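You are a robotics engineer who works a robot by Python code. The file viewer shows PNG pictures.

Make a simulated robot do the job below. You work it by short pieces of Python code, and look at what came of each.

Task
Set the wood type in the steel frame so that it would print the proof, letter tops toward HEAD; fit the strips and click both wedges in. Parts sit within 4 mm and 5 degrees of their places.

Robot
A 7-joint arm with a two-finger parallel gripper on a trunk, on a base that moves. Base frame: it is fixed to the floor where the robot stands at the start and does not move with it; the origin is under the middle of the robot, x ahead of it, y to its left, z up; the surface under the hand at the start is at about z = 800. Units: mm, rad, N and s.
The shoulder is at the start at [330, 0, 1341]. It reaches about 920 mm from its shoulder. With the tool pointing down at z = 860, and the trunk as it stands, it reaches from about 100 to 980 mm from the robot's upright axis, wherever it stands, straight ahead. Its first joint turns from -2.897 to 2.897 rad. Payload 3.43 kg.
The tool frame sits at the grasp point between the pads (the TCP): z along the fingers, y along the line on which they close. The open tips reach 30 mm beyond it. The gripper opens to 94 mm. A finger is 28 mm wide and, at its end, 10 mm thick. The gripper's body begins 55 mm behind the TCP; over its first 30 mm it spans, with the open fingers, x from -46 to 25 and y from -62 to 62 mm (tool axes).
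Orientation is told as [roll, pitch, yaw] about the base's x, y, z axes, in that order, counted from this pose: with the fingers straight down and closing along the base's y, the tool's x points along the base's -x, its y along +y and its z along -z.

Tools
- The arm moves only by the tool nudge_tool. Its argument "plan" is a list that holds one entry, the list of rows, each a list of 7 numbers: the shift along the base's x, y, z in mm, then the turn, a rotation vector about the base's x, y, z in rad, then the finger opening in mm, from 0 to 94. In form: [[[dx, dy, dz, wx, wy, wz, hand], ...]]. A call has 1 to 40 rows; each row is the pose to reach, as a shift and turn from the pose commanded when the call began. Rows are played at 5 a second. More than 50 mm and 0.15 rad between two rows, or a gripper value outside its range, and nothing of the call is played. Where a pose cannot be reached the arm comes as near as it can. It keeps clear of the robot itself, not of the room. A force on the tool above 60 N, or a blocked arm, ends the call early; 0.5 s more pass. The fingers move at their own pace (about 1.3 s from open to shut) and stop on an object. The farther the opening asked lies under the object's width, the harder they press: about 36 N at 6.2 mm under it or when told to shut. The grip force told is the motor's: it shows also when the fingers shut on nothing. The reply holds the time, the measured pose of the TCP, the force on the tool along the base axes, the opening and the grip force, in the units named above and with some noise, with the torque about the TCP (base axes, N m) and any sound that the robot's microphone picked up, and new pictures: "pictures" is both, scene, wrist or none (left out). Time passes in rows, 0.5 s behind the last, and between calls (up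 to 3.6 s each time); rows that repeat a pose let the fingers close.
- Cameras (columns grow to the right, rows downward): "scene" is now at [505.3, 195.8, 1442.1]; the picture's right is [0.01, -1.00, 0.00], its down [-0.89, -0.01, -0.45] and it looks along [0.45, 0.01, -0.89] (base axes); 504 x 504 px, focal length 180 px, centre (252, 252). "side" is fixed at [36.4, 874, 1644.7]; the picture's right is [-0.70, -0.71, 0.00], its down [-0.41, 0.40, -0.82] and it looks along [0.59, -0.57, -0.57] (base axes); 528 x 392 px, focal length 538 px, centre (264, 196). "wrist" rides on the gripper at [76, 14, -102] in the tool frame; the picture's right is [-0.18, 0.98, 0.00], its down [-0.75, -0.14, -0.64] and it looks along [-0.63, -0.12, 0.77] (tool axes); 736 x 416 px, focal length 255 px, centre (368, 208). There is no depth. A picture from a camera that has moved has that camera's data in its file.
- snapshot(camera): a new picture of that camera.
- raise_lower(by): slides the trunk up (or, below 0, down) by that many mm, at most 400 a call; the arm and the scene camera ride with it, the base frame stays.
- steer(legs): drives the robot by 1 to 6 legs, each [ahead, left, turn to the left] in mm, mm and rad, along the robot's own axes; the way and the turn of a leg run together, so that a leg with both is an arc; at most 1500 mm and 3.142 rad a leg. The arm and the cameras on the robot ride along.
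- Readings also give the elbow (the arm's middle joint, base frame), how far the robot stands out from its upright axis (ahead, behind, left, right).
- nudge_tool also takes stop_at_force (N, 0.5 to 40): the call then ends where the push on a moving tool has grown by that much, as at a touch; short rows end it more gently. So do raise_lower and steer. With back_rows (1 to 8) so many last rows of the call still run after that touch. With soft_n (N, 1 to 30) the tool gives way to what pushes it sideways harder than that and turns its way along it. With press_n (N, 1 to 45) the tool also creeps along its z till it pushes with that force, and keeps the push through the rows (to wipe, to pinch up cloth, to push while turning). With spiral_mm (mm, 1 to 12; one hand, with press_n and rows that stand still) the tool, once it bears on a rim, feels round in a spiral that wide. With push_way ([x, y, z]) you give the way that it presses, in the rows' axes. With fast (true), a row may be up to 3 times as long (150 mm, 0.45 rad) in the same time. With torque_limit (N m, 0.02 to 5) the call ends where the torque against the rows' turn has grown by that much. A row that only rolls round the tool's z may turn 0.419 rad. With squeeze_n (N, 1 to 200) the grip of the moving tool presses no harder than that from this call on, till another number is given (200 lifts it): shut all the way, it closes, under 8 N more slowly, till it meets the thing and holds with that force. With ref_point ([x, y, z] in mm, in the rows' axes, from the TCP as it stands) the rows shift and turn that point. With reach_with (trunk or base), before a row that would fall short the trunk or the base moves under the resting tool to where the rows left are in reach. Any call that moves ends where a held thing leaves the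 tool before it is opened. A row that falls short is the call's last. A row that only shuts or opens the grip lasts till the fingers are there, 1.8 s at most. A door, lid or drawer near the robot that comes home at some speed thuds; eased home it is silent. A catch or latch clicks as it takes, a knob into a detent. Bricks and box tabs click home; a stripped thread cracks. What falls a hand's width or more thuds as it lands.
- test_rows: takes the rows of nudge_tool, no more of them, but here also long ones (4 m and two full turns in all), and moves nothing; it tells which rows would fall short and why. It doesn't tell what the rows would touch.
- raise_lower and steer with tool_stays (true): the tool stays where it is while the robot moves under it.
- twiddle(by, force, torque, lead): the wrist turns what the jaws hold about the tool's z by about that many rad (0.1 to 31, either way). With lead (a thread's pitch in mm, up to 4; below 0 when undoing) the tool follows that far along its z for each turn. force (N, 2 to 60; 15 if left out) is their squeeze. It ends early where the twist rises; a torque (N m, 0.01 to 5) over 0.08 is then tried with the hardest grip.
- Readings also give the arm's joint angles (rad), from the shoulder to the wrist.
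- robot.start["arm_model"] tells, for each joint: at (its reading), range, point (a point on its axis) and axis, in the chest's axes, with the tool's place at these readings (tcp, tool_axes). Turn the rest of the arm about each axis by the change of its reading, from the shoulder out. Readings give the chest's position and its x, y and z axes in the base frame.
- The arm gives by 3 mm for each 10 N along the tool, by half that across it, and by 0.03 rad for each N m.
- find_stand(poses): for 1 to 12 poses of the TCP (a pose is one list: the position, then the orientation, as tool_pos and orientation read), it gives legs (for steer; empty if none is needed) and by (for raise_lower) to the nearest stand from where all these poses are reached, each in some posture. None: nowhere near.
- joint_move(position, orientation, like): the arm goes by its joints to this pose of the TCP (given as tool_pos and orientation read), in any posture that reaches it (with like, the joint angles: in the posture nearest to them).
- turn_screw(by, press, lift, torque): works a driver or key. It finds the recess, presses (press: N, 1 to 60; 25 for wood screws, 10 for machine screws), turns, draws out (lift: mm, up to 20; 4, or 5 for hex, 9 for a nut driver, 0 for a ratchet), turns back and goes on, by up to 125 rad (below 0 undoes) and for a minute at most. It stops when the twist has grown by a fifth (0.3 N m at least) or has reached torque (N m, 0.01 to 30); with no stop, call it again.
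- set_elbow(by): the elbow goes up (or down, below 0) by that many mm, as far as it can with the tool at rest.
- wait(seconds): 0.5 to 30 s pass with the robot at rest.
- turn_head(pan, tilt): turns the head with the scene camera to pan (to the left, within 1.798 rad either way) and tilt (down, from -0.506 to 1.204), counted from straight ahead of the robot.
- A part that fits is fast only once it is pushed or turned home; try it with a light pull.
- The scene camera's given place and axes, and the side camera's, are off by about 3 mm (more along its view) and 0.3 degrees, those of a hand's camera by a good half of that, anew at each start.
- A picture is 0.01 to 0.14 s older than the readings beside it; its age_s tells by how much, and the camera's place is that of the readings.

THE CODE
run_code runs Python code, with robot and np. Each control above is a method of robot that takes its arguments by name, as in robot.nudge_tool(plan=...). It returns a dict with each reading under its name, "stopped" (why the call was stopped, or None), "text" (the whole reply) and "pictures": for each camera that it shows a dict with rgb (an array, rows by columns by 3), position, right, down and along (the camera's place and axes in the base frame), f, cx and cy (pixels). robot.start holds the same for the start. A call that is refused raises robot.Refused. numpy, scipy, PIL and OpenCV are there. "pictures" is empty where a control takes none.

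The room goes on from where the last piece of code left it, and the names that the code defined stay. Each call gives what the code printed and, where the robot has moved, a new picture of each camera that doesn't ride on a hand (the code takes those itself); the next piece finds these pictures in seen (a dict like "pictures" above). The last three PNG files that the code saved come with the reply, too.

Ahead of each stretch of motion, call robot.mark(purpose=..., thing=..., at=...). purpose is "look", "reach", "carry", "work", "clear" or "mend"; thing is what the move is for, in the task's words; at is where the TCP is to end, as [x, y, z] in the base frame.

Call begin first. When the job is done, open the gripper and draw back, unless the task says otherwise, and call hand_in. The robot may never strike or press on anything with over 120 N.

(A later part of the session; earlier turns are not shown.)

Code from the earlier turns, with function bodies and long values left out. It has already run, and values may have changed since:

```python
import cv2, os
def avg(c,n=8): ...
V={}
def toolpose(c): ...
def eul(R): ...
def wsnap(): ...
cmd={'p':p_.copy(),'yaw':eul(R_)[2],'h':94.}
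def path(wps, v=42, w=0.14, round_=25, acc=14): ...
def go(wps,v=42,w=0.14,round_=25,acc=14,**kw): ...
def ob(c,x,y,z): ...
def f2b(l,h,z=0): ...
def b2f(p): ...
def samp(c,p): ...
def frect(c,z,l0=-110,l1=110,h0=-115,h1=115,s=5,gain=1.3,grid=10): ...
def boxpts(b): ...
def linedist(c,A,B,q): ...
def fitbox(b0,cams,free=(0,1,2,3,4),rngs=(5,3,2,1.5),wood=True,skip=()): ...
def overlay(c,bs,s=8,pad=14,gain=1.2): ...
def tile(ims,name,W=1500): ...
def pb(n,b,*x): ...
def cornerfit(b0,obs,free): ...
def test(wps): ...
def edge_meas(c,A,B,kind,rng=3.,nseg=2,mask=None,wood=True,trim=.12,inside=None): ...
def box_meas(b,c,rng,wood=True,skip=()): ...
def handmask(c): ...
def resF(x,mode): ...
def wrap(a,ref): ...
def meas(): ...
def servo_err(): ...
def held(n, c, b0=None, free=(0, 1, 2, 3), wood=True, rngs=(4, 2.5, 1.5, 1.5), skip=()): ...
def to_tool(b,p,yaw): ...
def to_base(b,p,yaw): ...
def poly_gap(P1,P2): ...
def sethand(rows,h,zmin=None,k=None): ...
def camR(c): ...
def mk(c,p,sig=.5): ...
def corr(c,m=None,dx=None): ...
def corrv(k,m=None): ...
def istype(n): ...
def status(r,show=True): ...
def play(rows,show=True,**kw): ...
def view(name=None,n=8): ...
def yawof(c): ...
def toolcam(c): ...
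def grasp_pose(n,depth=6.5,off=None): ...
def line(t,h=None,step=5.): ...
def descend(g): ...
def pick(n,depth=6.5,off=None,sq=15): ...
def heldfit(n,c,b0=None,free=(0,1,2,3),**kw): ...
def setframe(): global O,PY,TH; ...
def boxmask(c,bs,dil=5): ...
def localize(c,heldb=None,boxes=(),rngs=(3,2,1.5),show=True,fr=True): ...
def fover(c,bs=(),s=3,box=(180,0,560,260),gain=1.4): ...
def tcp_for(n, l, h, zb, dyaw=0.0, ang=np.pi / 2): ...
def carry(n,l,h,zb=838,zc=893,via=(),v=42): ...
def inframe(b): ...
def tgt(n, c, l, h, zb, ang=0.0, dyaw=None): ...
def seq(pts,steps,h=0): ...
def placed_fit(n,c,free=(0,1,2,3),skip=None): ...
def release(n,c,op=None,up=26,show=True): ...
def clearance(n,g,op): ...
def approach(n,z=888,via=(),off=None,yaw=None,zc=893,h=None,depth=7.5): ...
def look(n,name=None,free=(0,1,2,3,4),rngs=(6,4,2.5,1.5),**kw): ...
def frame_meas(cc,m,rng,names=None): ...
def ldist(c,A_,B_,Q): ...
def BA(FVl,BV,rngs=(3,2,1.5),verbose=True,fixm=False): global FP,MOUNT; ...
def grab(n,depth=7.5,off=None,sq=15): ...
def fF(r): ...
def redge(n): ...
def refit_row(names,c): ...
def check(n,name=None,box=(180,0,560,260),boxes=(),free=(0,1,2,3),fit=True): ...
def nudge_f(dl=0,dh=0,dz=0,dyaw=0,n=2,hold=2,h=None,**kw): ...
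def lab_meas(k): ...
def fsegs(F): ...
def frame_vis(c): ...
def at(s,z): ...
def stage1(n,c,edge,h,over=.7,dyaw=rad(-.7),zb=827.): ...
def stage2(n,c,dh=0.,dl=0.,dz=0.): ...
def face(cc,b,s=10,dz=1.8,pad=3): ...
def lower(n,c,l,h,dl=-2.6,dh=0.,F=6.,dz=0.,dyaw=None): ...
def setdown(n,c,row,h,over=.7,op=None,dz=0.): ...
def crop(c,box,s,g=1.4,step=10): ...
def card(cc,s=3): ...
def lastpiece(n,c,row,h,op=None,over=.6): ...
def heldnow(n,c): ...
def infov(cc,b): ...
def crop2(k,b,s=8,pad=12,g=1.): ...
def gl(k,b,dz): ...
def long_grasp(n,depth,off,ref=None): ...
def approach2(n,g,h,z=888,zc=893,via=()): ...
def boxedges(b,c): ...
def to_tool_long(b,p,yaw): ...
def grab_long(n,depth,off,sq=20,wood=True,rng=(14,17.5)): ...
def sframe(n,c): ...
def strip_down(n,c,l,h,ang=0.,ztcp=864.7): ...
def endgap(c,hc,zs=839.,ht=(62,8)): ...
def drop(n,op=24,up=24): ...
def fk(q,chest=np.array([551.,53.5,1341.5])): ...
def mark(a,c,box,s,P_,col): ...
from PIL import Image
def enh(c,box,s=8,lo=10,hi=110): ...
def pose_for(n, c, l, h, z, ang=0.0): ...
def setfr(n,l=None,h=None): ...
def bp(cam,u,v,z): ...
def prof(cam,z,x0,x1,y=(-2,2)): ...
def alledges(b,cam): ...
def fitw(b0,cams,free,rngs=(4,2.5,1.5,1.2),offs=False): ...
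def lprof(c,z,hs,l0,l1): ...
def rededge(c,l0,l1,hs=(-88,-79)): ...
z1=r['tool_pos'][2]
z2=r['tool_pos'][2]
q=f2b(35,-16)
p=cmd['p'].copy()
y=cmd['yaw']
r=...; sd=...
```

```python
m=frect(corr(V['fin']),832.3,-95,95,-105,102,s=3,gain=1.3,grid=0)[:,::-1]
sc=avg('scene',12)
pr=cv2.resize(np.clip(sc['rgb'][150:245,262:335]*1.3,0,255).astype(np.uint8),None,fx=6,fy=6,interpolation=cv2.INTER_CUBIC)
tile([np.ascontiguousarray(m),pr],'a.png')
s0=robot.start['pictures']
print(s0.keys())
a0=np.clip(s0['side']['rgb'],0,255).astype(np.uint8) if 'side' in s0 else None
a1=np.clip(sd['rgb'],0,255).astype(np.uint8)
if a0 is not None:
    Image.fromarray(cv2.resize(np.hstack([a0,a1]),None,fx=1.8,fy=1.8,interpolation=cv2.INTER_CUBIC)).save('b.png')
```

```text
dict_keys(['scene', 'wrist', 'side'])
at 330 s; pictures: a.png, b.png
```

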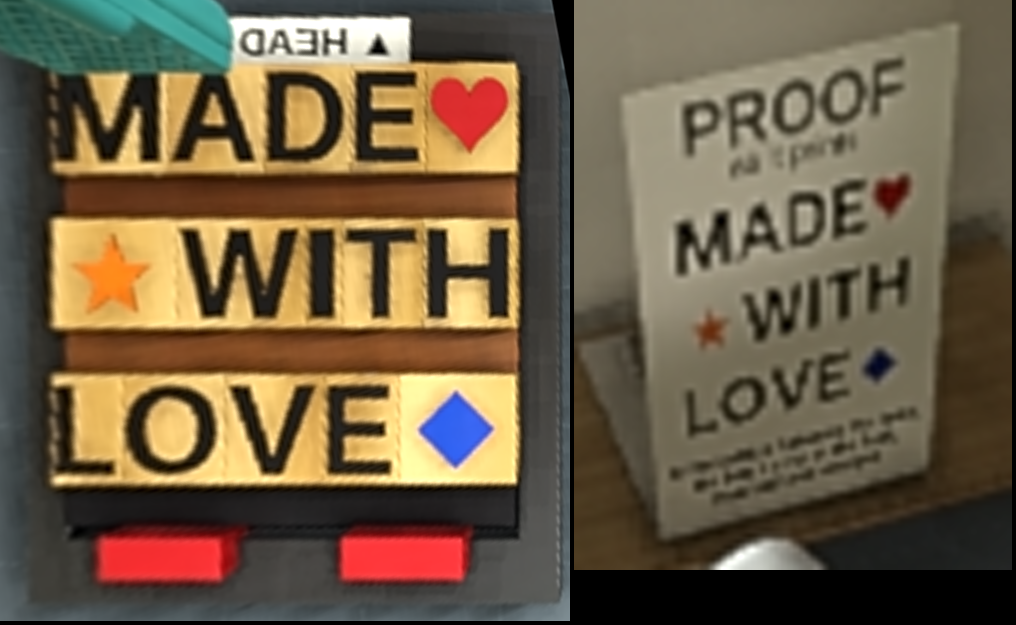

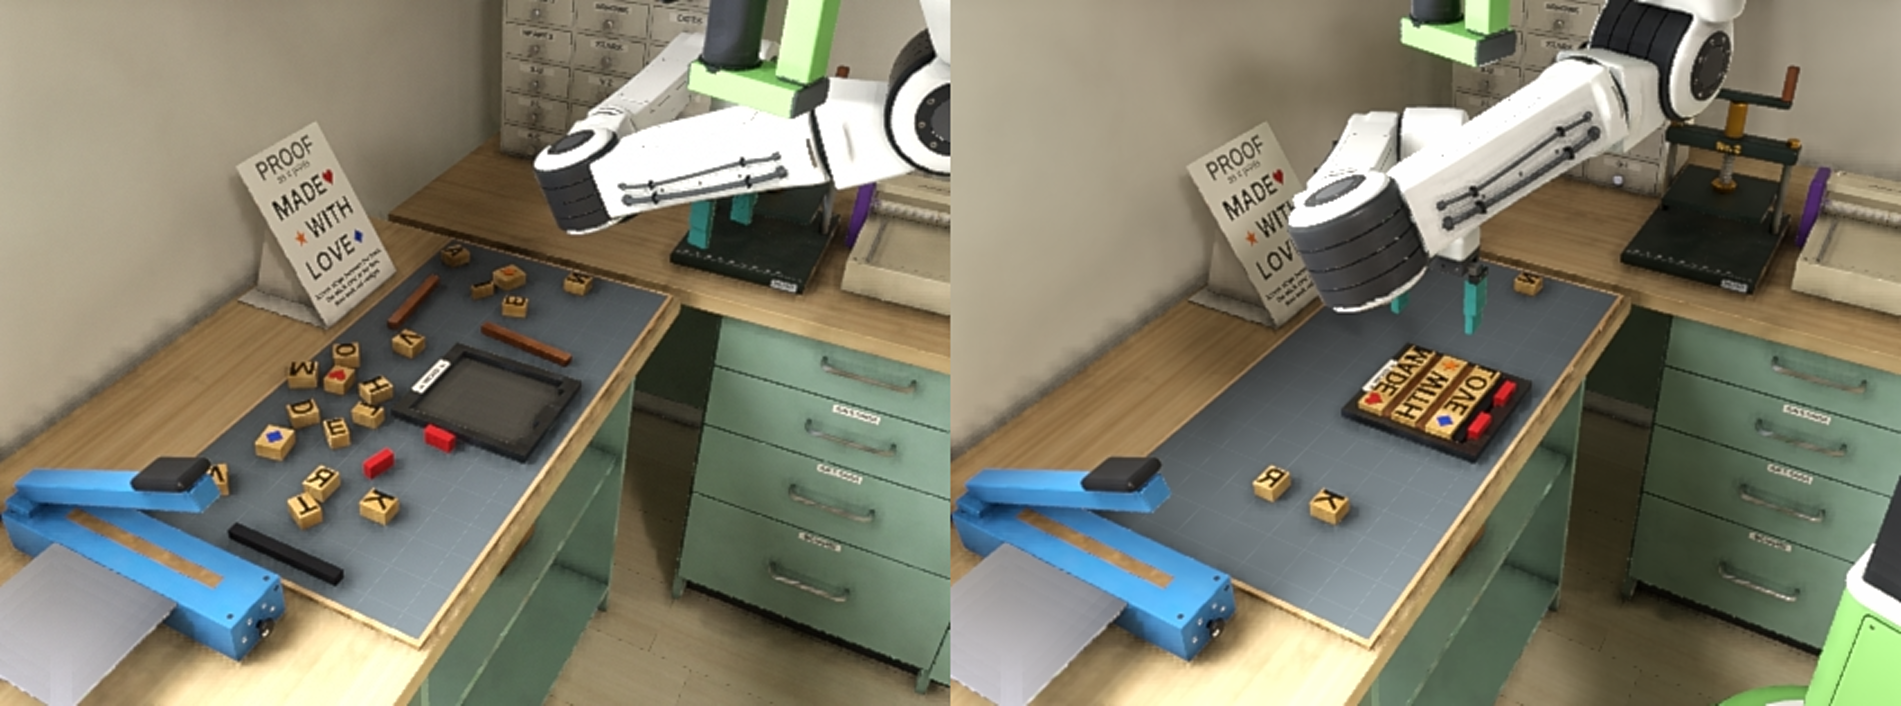

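Request:
hand_in()

```text
Handed in.
```

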